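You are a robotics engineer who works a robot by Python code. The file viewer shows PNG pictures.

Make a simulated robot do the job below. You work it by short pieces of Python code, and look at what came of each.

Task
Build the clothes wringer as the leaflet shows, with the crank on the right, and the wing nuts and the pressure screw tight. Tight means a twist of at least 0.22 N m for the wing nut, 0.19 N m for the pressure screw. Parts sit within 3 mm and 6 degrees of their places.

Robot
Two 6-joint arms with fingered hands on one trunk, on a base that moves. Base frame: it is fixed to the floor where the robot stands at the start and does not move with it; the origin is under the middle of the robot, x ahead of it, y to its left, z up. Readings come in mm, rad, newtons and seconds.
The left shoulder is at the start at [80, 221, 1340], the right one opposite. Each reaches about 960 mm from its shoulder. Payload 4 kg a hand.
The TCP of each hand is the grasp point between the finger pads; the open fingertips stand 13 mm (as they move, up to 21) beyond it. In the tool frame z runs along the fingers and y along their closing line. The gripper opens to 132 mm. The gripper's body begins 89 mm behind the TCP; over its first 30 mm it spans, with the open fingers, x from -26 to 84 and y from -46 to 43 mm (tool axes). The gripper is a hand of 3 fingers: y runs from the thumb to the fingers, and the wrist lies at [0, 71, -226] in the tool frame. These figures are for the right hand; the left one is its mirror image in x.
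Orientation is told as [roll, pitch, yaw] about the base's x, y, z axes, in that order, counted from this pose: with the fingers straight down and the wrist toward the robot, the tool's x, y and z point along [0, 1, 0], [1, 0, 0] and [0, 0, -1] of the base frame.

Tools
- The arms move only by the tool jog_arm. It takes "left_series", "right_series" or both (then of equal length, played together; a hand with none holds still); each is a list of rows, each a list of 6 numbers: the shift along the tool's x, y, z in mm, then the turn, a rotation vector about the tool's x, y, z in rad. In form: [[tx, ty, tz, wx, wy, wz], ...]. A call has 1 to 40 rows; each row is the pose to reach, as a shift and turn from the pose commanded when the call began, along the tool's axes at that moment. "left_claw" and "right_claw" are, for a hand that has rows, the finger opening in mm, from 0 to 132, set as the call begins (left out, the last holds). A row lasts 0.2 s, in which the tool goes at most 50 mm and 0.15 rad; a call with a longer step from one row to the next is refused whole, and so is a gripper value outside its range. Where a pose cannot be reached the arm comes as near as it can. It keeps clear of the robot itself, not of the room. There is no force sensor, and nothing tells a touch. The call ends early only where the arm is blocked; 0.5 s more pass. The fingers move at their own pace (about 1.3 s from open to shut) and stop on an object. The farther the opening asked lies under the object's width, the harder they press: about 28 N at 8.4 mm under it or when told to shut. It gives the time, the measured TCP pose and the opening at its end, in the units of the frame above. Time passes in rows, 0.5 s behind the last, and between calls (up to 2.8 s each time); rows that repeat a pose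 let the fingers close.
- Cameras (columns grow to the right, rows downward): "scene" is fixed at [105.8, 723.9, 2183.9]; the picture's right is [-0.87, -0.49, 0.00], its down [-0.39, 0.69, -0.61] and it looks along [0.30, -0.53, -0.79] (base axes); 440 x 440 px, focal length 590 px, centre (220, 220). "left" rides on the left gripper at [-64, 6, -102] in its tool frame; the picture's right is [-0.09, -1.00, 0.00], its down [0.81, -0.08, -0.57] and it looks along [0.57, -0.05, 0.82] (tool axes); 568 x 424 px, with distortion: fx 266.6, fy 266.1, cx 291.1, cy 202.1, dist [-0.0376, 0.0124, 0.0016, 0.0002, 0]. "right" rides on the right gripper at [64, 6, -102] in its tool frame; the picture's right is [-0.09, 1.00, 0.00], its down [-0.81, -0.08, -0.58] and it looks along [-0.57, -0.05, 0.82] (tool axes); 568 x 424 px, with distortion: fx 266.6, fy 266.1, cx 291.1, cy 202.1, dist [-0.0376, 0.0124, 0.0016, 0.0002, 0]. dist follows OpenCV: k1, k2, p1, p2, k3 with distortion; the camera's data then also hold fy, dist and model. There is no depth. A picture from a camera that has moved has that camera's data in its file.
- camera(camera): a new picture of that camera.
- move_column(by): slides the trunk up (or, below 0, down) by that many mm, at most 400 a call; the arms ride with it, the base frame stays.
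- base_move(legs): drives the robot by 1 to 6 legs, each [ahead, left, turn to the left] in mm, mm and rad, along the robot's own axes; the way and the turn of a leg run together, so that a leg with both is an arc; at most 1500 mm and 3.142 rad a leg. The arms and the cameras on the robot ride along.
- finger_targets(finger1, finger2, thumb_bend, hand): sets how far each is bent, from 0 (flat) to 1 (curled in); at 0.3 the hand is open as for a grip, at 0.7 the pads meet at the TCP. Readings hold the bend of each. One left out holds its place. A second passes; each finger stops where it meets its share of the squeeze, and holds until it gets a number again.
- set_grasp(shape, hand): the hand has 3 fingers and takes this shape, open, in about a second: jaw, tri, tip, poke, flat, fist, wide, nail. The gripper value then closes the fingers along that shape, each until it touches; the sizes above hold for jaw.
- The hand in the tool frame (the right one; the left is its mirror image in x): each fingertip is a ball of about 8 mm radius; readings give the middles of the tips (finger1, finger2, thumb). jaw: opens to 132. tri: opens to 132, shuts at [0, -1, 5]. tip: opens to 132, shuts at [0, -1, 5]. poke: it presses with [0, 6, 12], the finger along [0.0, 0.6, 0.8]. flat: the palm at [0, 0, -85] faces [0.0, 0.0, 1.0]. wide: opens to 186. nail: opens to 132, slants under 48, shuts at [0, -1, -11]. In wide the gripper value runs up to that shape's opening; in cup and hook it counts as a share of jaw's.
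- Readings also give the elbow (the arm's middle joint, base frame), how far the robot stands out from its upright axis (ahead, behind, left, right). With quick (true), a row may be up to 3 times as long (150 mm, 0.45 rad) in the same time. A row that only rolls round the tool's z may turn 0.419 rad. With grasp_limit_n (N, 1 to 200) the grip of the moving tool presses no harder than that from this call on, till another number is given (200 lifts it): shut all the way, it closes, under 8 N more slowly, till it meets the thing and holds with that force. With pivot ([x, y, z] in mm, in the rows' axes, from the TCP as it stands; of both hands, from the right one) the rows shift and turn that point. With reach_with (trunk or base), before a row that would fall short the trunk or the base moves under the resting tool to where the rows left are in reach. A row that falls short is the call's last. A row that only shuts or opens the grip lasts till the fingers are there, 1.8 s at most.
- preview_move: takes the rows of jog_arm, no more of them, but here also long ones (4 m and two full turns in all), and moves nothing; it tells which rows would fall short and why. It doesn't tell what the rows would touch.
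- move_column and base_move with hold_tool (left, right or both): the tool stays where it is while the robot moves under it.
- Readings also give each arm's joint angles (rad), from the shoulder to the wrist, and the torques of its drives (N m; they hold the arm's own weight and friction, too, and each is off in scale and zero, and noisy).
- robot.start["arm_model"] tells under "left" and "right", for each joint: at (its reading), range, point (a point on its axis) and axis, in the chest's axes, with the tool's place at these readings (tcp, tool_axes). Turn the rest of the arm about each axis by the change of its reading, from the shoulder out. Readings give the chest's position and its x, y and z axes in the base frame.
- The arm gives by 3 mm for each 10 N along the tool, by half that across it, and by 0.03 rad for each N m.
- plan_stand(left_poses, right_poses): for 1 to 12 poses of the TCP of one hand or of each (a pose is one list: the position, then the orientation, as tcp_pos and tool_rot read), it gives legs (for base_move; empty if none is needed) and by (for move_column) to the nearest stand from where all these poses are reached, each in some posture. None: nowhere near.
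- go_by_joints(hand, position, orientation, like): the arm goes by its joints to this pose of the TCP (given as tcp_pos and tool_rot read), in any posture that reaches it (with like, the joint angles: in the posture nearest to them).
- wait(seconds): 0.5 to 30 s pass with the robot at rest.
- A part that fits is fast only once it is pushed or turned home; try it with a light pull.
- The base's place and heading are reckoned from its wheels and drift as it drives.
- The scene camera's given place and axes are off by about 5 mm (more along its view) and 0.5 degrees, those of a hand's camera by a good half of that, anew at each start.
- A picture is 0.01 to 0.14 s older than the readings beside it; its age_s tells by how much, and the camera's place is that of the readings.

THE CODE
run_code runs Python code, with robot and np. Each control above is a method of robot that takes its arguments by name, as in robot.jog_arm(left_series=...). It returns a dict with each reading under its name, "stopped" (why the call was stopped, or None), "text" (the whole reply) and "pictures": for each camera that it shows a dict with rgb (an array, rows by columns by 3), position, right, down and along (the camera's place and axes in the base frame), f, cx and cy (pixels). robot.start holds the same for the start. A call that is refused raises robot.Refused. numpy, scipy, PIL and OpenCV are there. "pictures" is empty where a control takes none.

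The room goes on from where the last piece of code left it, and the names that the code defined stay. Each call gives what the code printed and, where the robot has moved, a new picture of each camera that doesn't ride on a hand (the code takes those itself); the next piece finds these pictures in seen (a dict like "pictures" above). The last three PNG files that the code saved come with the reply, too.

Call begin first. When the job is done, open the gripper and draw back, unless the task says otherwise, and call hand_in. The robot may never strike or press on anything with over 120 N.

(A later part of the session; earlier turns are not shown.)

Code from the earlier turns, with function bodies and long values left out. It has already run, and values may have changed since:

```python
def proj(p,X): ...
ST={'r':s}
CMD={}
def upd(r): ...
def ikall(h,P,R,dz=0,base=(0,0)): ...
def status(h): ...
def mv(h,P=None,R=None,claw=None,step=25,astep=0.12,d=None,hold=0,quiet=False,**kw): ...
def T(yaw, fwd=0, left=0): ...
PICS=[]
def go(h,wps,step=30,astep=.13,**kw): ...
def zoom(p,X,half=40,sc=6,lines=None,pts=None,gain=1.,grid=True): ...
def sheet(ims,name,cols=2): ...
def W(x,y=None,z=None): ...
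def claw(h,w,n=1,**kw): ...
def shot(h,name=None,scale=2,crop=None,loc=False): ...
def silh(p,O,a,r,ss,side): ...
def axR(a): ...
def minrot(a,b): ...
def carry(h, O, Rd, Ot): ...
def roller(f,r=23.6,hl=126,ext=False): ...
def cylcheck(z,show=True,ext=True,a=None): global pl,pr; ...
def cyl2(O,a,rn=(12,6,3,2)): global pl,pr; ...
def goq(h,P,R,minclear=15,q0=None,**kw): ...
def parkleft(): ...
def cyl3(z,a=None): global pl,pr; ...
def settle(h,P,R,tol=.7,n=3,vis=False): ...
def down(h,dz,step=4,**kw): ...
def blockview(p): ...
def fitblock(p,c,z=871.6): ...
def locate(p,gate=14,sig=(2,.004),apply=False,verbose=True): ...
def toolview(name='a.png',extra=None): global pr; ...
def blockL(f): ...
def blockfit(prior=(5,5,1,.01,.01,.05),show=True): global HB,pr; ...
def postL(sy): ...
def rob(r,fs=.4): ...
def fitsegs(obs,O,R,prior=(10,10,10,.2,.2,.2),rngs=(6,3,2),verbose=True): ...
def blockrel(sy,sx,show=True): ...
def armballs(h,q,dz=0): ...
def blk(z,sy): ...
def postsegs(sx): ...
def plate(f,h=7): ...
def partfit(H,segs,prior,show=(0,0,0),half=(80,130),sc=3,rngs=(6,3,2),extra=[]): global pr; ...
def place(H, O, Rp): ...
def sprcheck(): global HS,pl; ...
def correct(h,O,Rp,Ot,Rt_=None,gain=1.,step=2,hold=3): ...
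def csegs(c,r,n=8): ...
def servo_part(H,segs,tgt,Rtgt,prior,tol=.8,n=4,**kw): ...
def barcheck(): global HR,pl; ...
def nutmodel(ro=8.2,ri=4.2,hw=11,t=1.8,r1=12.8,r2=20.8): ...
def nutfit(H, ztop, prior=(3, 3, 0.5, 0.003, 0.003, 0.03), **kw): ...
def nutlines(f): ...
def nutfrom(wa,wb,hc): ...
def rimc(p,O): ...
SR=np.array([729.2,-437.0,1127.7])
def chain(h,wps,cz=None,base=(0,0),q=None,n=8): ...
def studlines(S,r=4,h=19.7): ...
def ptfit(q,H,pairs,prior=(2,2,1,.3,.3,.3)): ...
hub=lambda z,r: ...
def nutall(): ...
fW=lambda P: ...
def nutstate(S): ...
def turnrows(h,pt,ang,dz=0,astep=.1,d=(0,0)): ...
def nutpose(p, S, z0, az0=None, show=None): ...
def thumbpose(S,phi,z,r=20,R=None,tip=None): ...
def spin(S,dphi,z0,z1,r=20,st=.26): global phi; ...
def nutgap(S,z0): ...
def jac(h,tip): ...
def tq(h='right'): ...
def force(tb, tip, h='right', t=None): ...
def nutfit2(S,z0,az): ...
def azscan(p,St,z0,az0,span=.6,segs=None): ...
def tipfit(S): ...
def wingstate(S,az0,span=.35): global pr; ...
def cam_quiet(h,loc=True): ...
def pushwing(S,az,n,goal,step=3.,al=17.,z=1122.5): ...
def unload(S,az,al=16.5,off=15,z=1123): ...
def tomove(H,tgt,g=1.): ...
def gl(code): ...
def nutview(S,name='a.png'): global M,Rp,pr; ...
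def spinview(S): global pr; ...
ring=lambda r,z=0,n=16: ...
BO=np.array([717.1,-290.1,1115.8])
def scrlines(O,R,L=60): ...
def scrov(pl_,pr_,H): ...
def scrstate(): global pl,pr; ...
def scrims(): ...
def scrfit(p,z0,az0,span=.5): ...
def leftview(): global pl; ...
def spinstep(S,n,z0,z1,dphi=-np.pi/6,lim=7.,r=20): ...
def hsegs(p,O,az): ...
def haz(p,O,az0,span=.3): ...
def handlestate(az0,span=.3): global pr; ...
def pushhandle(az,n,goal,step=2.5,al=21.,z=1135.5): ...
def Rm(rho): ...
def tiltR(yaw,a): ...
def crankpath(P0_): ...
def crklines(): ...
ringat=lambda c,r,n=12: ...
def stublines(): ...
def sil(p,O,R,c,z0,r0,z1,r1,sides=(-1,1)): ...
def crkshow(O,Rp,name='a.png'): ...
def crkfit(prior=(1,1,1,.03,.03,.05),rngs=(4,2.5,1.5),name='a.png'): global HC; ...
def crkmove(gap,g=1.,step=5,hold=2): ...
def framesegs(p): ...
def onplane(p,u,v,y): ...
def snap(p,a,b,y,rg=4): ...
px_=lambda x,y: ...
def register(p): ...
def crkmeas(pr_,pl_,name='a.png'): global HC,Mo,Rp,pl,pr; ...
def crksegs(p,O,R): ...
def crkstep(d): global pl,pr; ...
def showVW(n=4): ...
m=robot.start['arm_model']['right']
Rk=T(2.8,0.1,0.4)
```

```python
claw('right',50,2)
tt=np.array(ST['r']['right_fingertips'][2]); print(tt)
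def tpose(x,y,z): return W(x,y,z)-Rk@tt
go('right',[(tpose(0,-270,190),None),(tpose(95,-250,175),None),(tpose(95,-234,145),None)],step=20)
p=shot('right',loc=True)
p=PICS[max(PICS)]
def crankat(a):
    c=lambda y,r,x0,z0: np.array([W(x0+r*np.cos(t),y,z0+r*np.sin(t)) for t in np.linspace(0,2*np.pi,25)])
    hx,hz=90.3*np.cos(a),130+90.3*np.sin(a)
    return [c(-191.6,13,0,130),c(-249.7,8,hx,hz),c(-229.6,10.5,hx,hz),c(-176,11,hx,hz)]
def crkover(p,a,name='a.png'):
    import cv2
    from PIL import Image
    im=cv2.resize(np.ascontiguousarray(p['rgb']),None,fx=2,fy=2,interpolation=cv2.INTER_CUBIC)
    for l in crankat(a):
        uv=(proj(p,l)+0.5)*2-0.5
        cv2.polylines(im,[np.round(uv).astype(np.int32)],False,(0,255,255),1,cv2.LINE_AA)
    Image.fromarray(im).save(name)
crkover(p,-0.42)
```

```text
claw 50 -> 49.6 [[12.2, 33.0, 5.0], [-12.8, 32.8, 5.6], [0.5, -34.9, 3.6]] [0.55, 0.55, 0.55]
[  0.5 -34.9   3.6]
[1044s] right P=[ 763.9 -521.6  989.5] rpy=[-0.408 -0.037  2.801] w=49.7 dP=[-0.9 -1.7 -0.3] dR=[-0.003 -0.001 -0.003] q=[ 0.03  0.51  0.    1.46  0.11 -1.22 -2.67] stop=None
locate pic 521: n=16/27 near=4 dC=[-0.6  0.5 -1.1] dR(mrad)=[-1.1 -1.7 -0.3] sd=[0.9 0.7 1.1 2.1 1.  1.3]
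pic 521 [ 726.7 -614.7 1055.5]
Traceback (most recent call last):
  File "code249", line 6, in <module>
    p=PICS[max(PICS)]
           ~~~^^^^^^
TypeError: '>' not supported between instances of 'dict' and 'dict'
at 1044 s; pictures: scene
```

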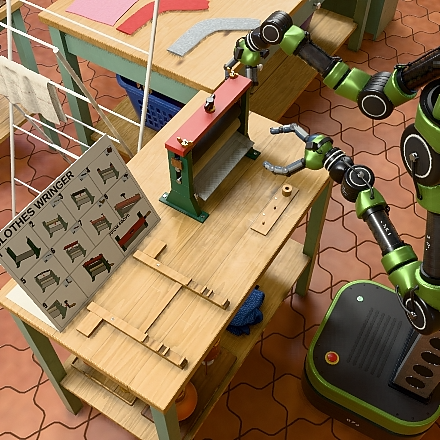

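```python
p=PICS[-1]
def crankat(a):
    c=lambda y,r,x0,z0: np.array([W(x0+r*np.cos(t),y,z0+r*np.sin(t)) for t in np.linspace(0,2*np.pi,25)])
    hx,hz=90.3*np.cos(a),130+90.3*np.sin(a)
    return [c(-191.6,13,0,130),c(-249.7,8,hx,hz),c(-229.6,10.5,hx,hz),c(-176,11,hx,hz)]
def crkover(p,a,name='a.png'):
    import cv2
    from PIL import Image
    im=cv2.resize(np.ascontiguousarray(p['rgb']),None,fx=2,fy=2,interpolation=cv2.INTER_CUBIC)
    for l in crankat(a):
        uv=(proj(p,l)+0.5)*2-0.5
        cv2.polylines(im,[np.round(uv).astype(np.int32)],False,(0,255,255),1,cv2.LINE_AA)
    Image.fromarray(im).save(name)
crkover(p,-0.42)
```

```text
at 1044 s; pictures: a.png
```

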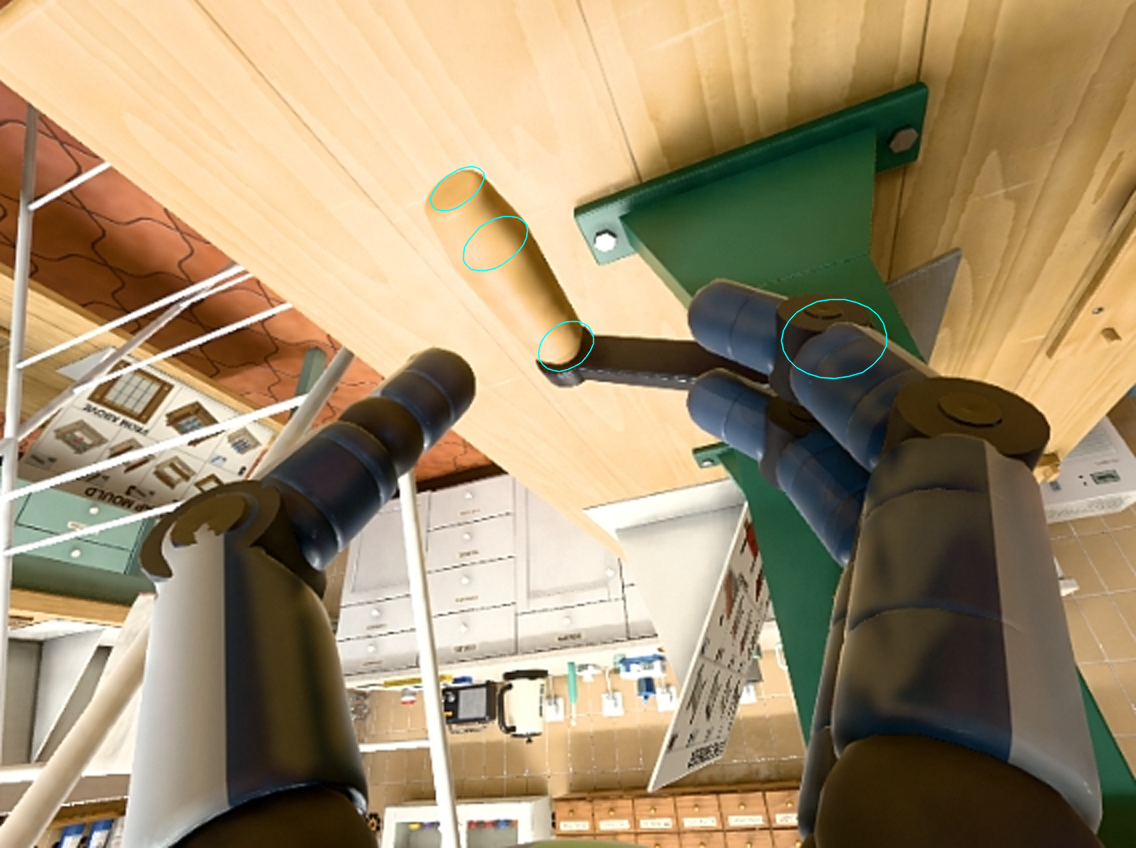

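```python
def arcp(a,gap=18.5,y=-233): 
    return tpose(90.3*np.cos(a)-gap*np.sin(a),y,130+90.3*np.sin(a)+gap*np.cos(a))
go('right',[(arcp(-0.42,26),None)],step=8)
mv('right',P=arcp(-0.42,24),hold=2)
tb=tq()
go('right',[(arcp(a),None) for a in (-0.42,-0.47,-0.52,-0.57,-0.62)],step=5)
try: print(force(tb,tt))
except Exception as e: print(e)
shot('right',loc=True); crkover(PICS[-1],-0.62)
```

```text
[1045s] right P=[ 763.1 -519.2  959.2] rpy=[-0.408 -0.037  2.801] w=49.7 dP=[ 0.2 -0.4 -2.6] dR=[-0.003 -0.001 -0.003] q=[ 0.03  0.48  0.    1.42  0.11 -1.14 -2.67] stop=None
[1046s] right P=[ 762.1 -519.8  959.8] rpy=[-0.408 -0.037  2.801] w=49.7 dP=[ 0.  -1.1 -0.1] dR=[-0.003 -0.001 -0.003] q=[ 0.03  0.48  0.    1.42  0.11 -1.14 -2.67] stop=None
[1048s] right P=[ 754.  -518.6  935.9] rpy=[-0.408 -0.037  2.801] w=50.1 dP=[-0.1 -0.4 -1.5] dR=[-0.003 -0.001 -0.003] q=[ 0.03  0.45  0.    1.41  0.11 -1.1  -2.68] stop=None
[ 0.09  -0.062 -0.084]
locate pic 522: n=3/13 near=0 dC=[-0.2  0.4 -0.4] dR(mrad)=[-0.4 -1.1  1.6] sd=[1.8 1.9 1.7 2.8 1.9 2. ]
pic 522 [ 715.8 -612.1 1004.4]
at 1048 s; pictures: scene, a.png
```

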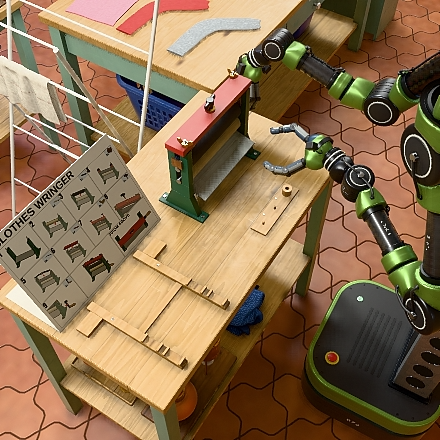

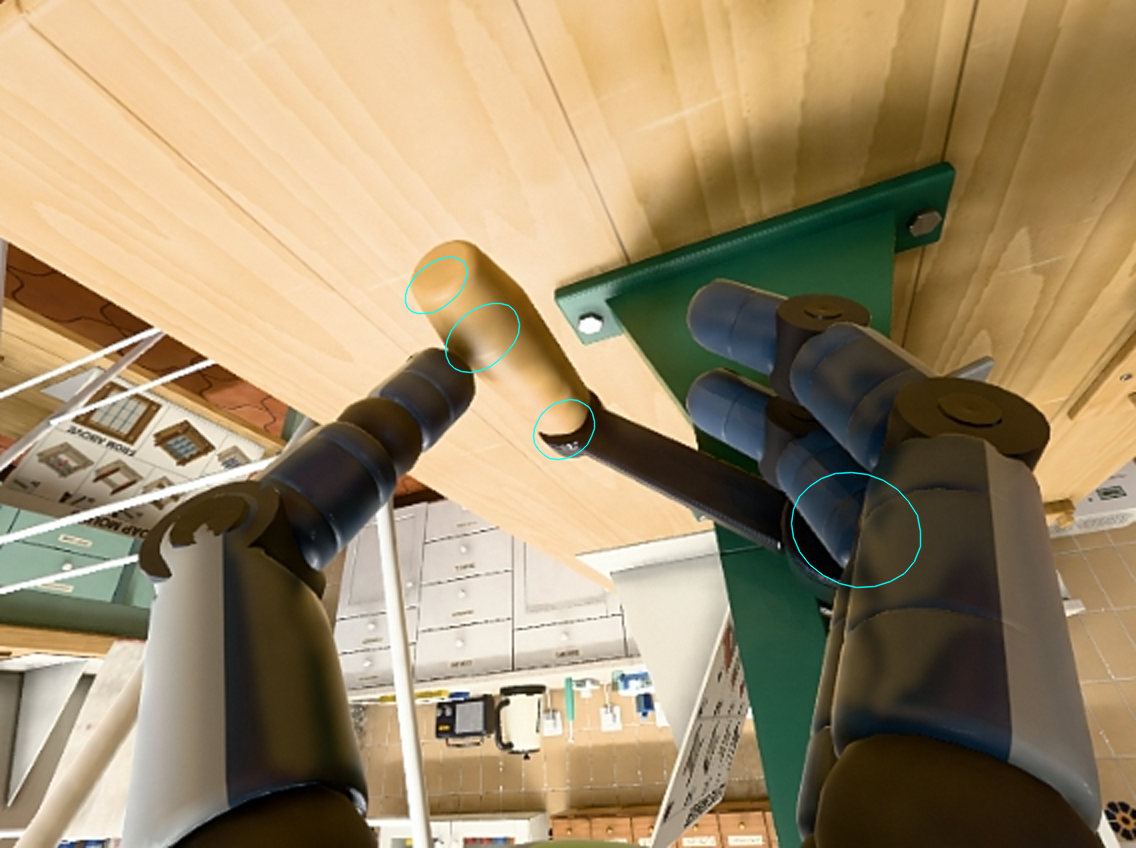

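```python
go('right',[(arcp(a),None) for a in np.arange(-0.67,-1.16,-0.06)],step=6)
print(force(tb,tt))
shot('right',loc=True); crkover(PICS[-1],-1.2)
```

```text
[1050s] right P=[ 724.2 -516.6  899.2] rpy=[-0.41  -0.035  2.8  ] w=50.1 dP=[ 0.5 -0.2 -0.8] dR=[-0.002 -0.003 -0.004] q=[ 0.02  0.35  0.    1.45  0.11 -1.04 -2.69] stop=None
[-1.085 -0.026 -1.369]
locate pic 523: n=2/10 near=0 dC=[1.5 0.4 3.2] dR(mrad)=[ 8.4 -0.4 -4.6] sd=[1.5 1.9 1.6 2.3 3.8 2.2]
pic 523 [ 685.7 -610.   966.7]
at 1050 s; pictures: scene, a.png
```

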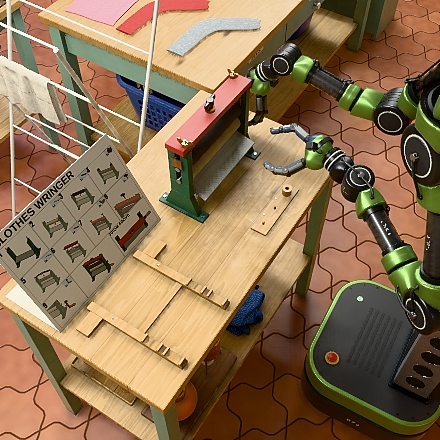

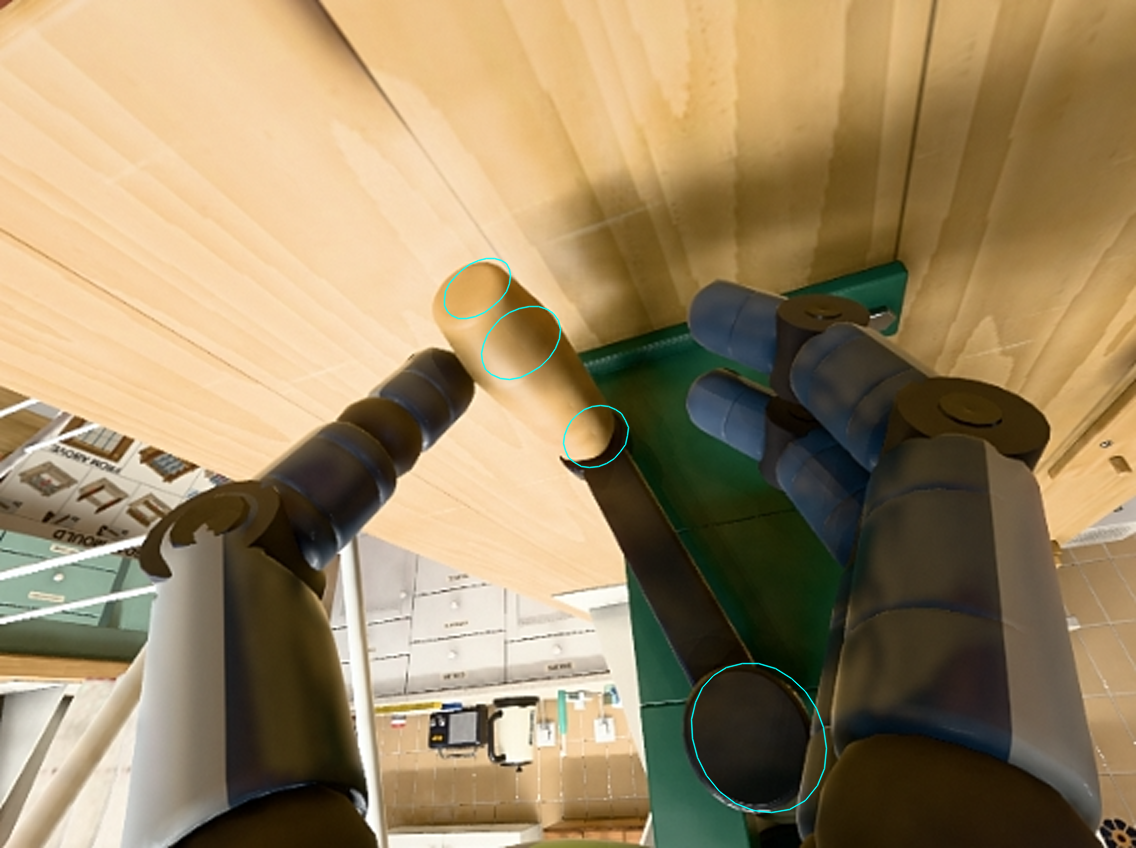

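```python
go('right',[(arcp(a),None) for a in np.linspace(-1.21,-1.535,7)],step=5)
print(force(tb,tt))
go('right',[(arcp(-1.535,26),None),(tpose(35,-262,55),None)],step=8)
shot('right',loc=True); crkover(PICS[-1],-np.pi/2)
```

```text
[1052s] right P=[ 691.4 -515.2  886.1] rpy=[-0.411 -0.033  2.801] w=50.6 dP=[-0.3 -0.7  0.8] dR=[-0.001 -0.005 -0.003] q=[ 0.02  0.25  0.    1.54  0.11 -1.04 -2.68] stop=None
[-3.683  0.332 -1.392]
[1054s] right P=[ 703.1 -546.2  900. ] rpy=[-0.411 -0.037  2.804] w=49.7 dP=[-0.1 -2.   0.2] dR=[-0.    -0.002  0.   ] q=[ 0.09  0.3   0.    1.52  0.16 -1.08 -2.75] stop=None
locate pic 524: n=0/9 near=0 dC=[0.2 0.2 0.8] dR(mrad)=[ 2.3 -0.4 -0.1] sd=[1.8 2.  1.8 2.7 4.  3.3]
pic 524 [ 665.8 -639.9  965.9]
at 1054 s; pictures: scene, a.png
```

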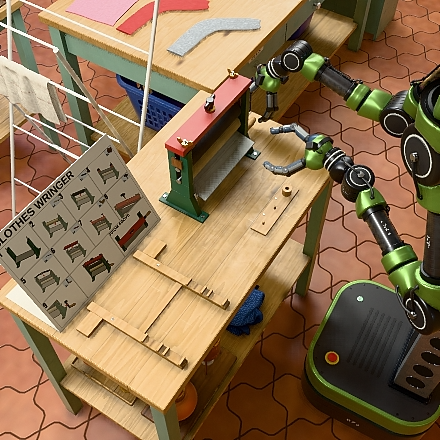

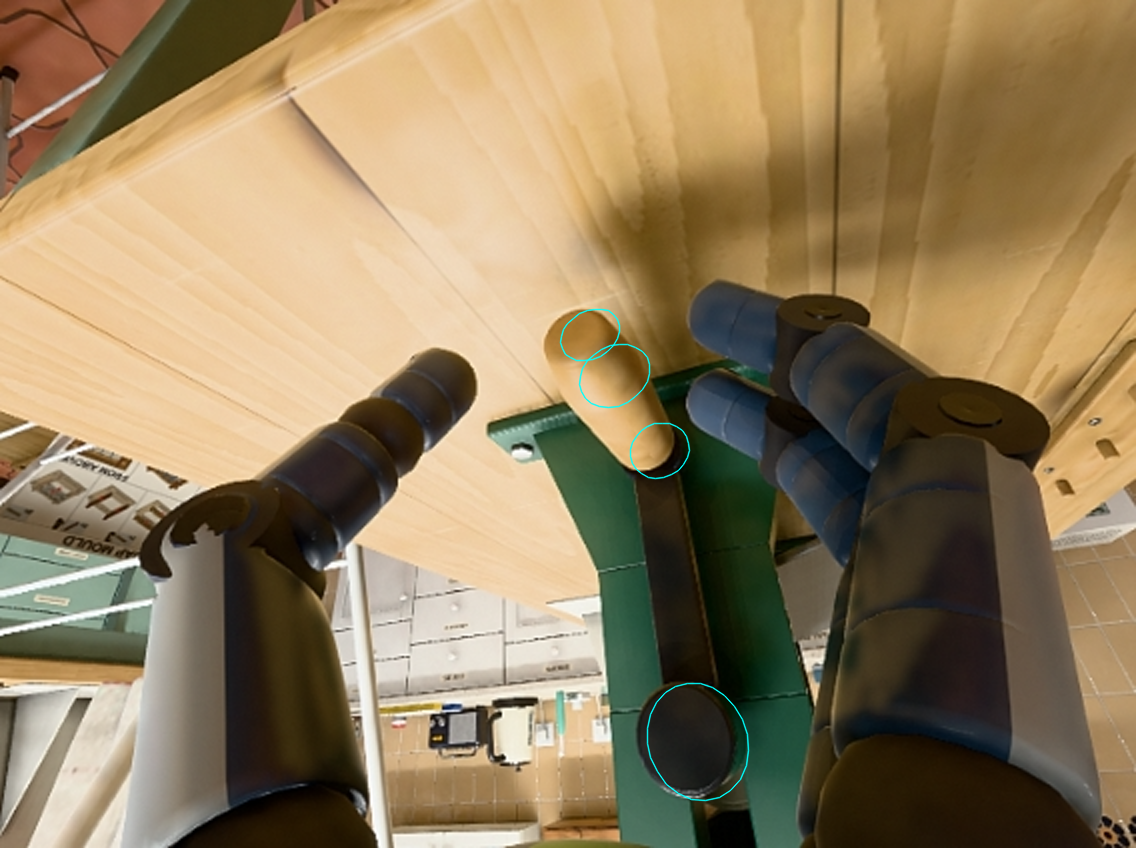

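```python
go('right',[(tpose(35,-300,90),None),(tpose(0,-310,170),None),(np.array([570,-580,1040.]),None)],step=20)
shot('left','fl.png',loc=True); crkover(PICS[-1],-np.pi/2,'fl.png')
shot('right',loc=True); crkover(PICS[-1],-np.pi/2,'fr.png')
```

```text
[1057s] right P=[ 571.4 -582.3 1039.7] rpy=[-0.41  -0.035  2.802] w=49.7 dP=[ 1.4 -2.3 -0.3] dR=[-0.002 -0.003 -0.002] q=[ 0.22  0.13  0.    2.2   0.23 -1.59 -2.77] stop=None
locate pic 525: n=102/130 near=102 dC=[-2.5  1.6 -0.7] dR(mrad)=[-2.6  0.8 -0.1] sd=[0.5 0.5 0.8 0.9 2.1 0.8]
pic 525 [ 421.1 -249.3 1159.4]
locate pic 526: n=56/91 near=6 dC=[-2.3 -0.5 -0.1] dR(mrad)=[ 1.8 -3.2 -0.3] sd=[0.3 0.6 0.9 0.9 1.3 0.9]
pic 526 [ 532.2 -675.7 1105.2]
at 1057 s; pictures: scene, fl.png, fr.png
```

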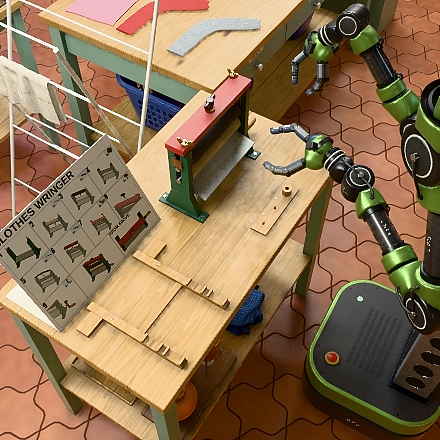

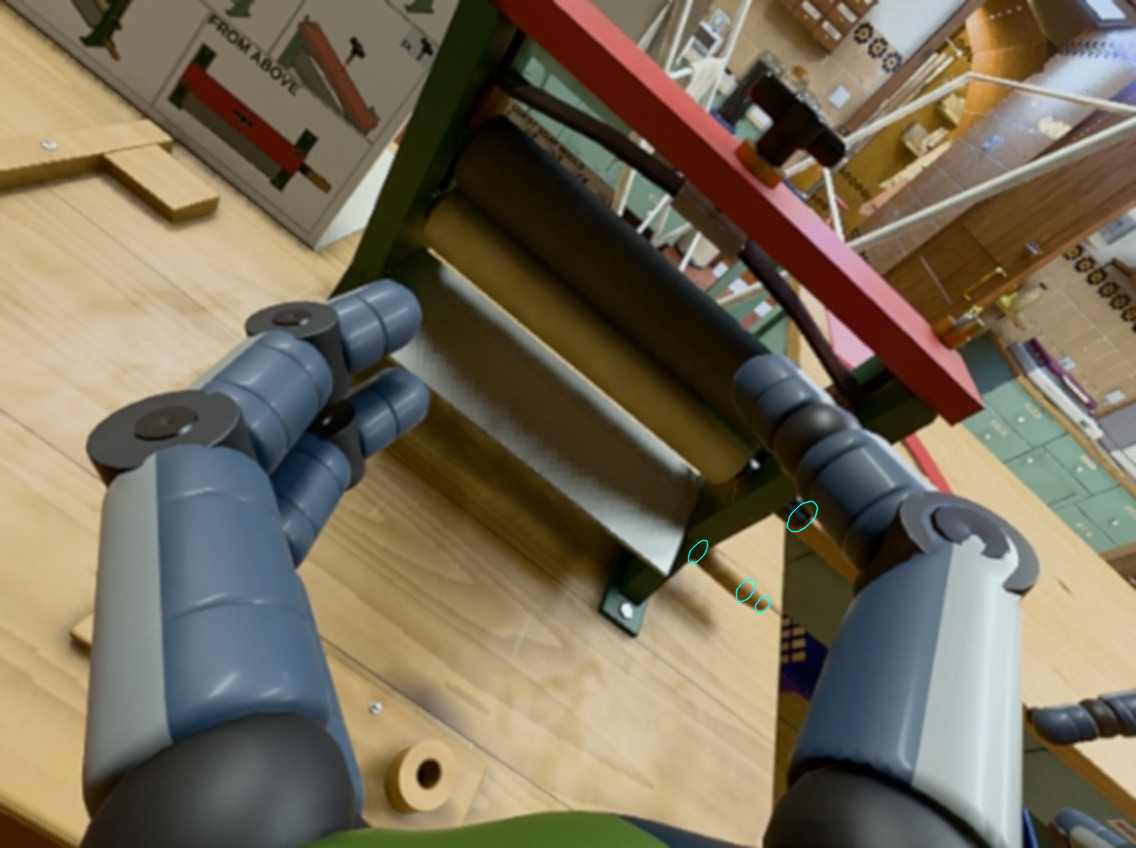

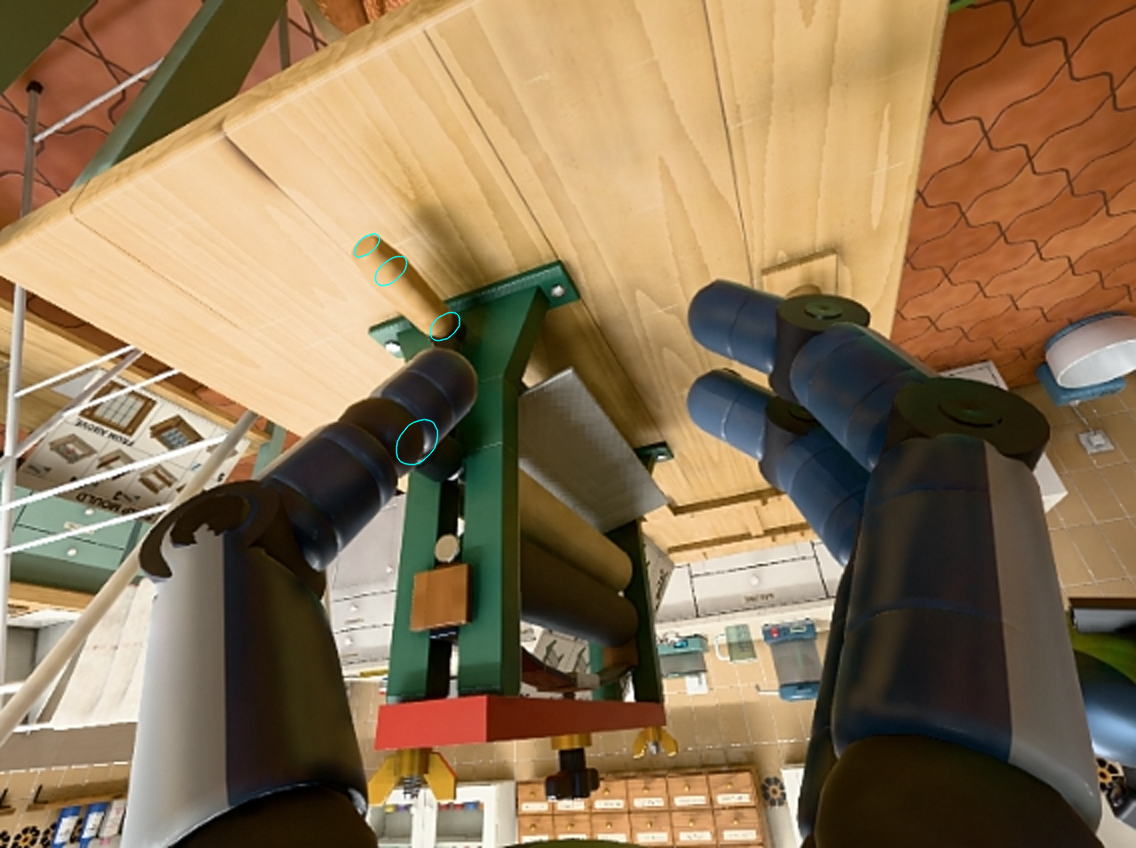

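```python
pl_,pr_=PICS[-2],PICS[-1]
L=crankat(-np.pi/2)
ims=[zoom(pl_,W(0,-210,80),half=45,sc=7,lines=L,grid=False,gain=1.3),zoom(pr_,W(0,-210,60),half=45,sc=7,lines=L,grid=False),
     zoom(pr_,SR+np.array([0,0,-10]),half=45,sc=7,grid=False,gain=1.3),zoom(pr_,BO,half=45,sc=7,grid=False,gain=1.3)]
sheet(ims,'a.png')
```

```text
at 1057 s; pictures: a.png
```

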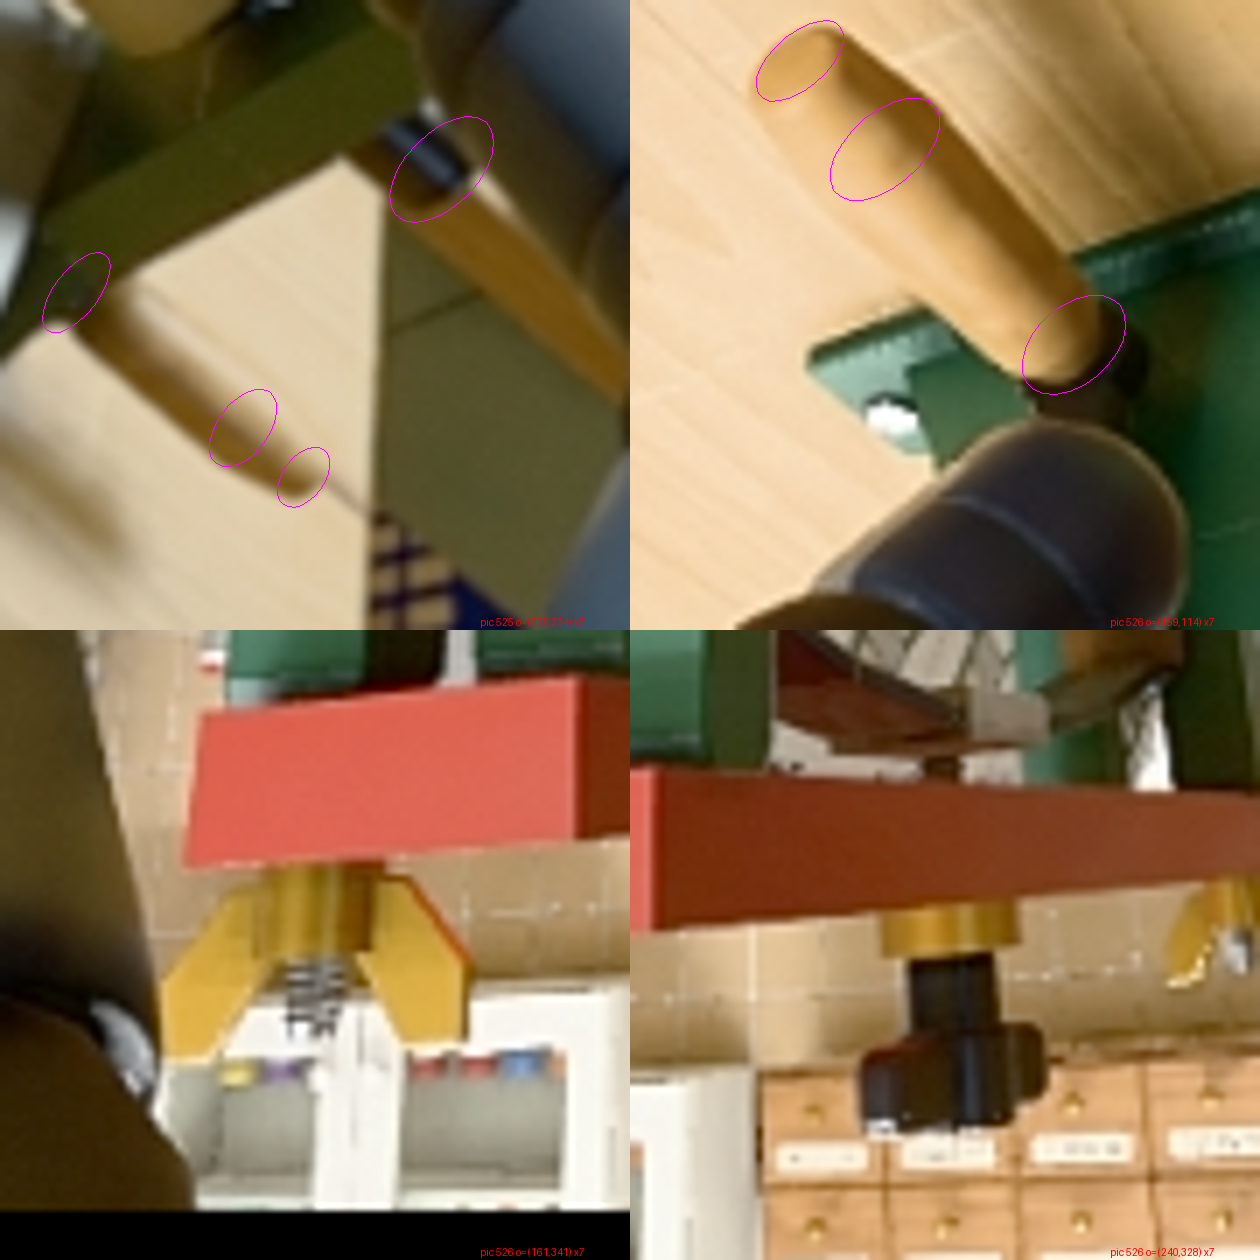

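```python
go('right',[(CMD['right'][0]+np.array([-40,0,0]),None)])
go('left',[(CMD['left'][0]+np.array([-20,60,0]),None)])
claw('right',110,3); claw('left',110,3)
r=robot.wait(seconds=2); upd(r); status('left'); status('right')
```

```text
[1058s] right P=[ 531.3 -581.2 1038. ] rpy=[-0.41  -0.035  2.802] w=49.7 dP=[ 1.3 -1.2 -2. ] dR=[-0.002 -0.003 -0.002] q=[ 0.24  0.03  0.    2.31  0.24 -1.61 -2.78] stop=None
[1059s] left P=[ 498.7 -206.8 1085. ] rpy=[-1.346  0.503  1.89 ] w=75.2 dP=[1.5 1.1 0.2] dR=[-0.001  0.004  0.002] q=[-0.44 -0.64  0.    2.35 -1.97 -0.05 -2.22] stop=None
claw 110 -> 111.6 [[12.6, 63.4, 6.4], [-12.1, 62.8, 5.1], [0.8, -63.6, 4.1]] [0.37, 0.37, 0.36]
claw 110 -> 111.3 [[-12.2, 62.9, 5.8], [11.7, 63.0, 4.8], [-0.5, -63.2, 3.7]] [0.37, 0.37, 0.36]
[1064s] left P=[ 498.4 -206.6 1085.5] rpy=[-1.345  0.503  1.889] w=111.3 dP=[1.2 1.3 0.7] dR=[-0.002  0.005  0.001] q=[-0.44 -0.64  0.    2.35 -1.99 -0.05 -2.2 ] stop=None
[1064s] right P=[ 531.  -581.1 1038. ] rpy=[-0.409 -0.037  2.801] w=111.6 dP=[ 1.  -1.1 -2. ] dR=[-0.002 -0.001 -0.003] q=[ 0.24  0.03  0.    2.31  0.24 -1.61 -2.78] stop=None
at 1064 s; pictures: scene
```

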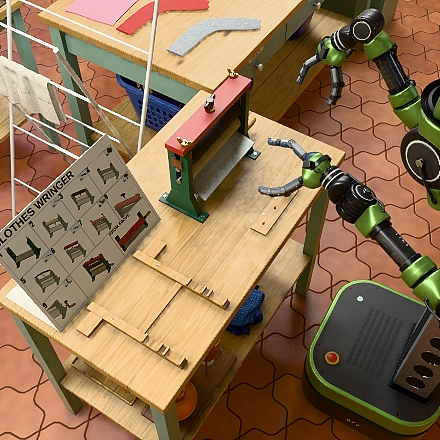

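Request:
hand_in()

```text
Handed in.
```

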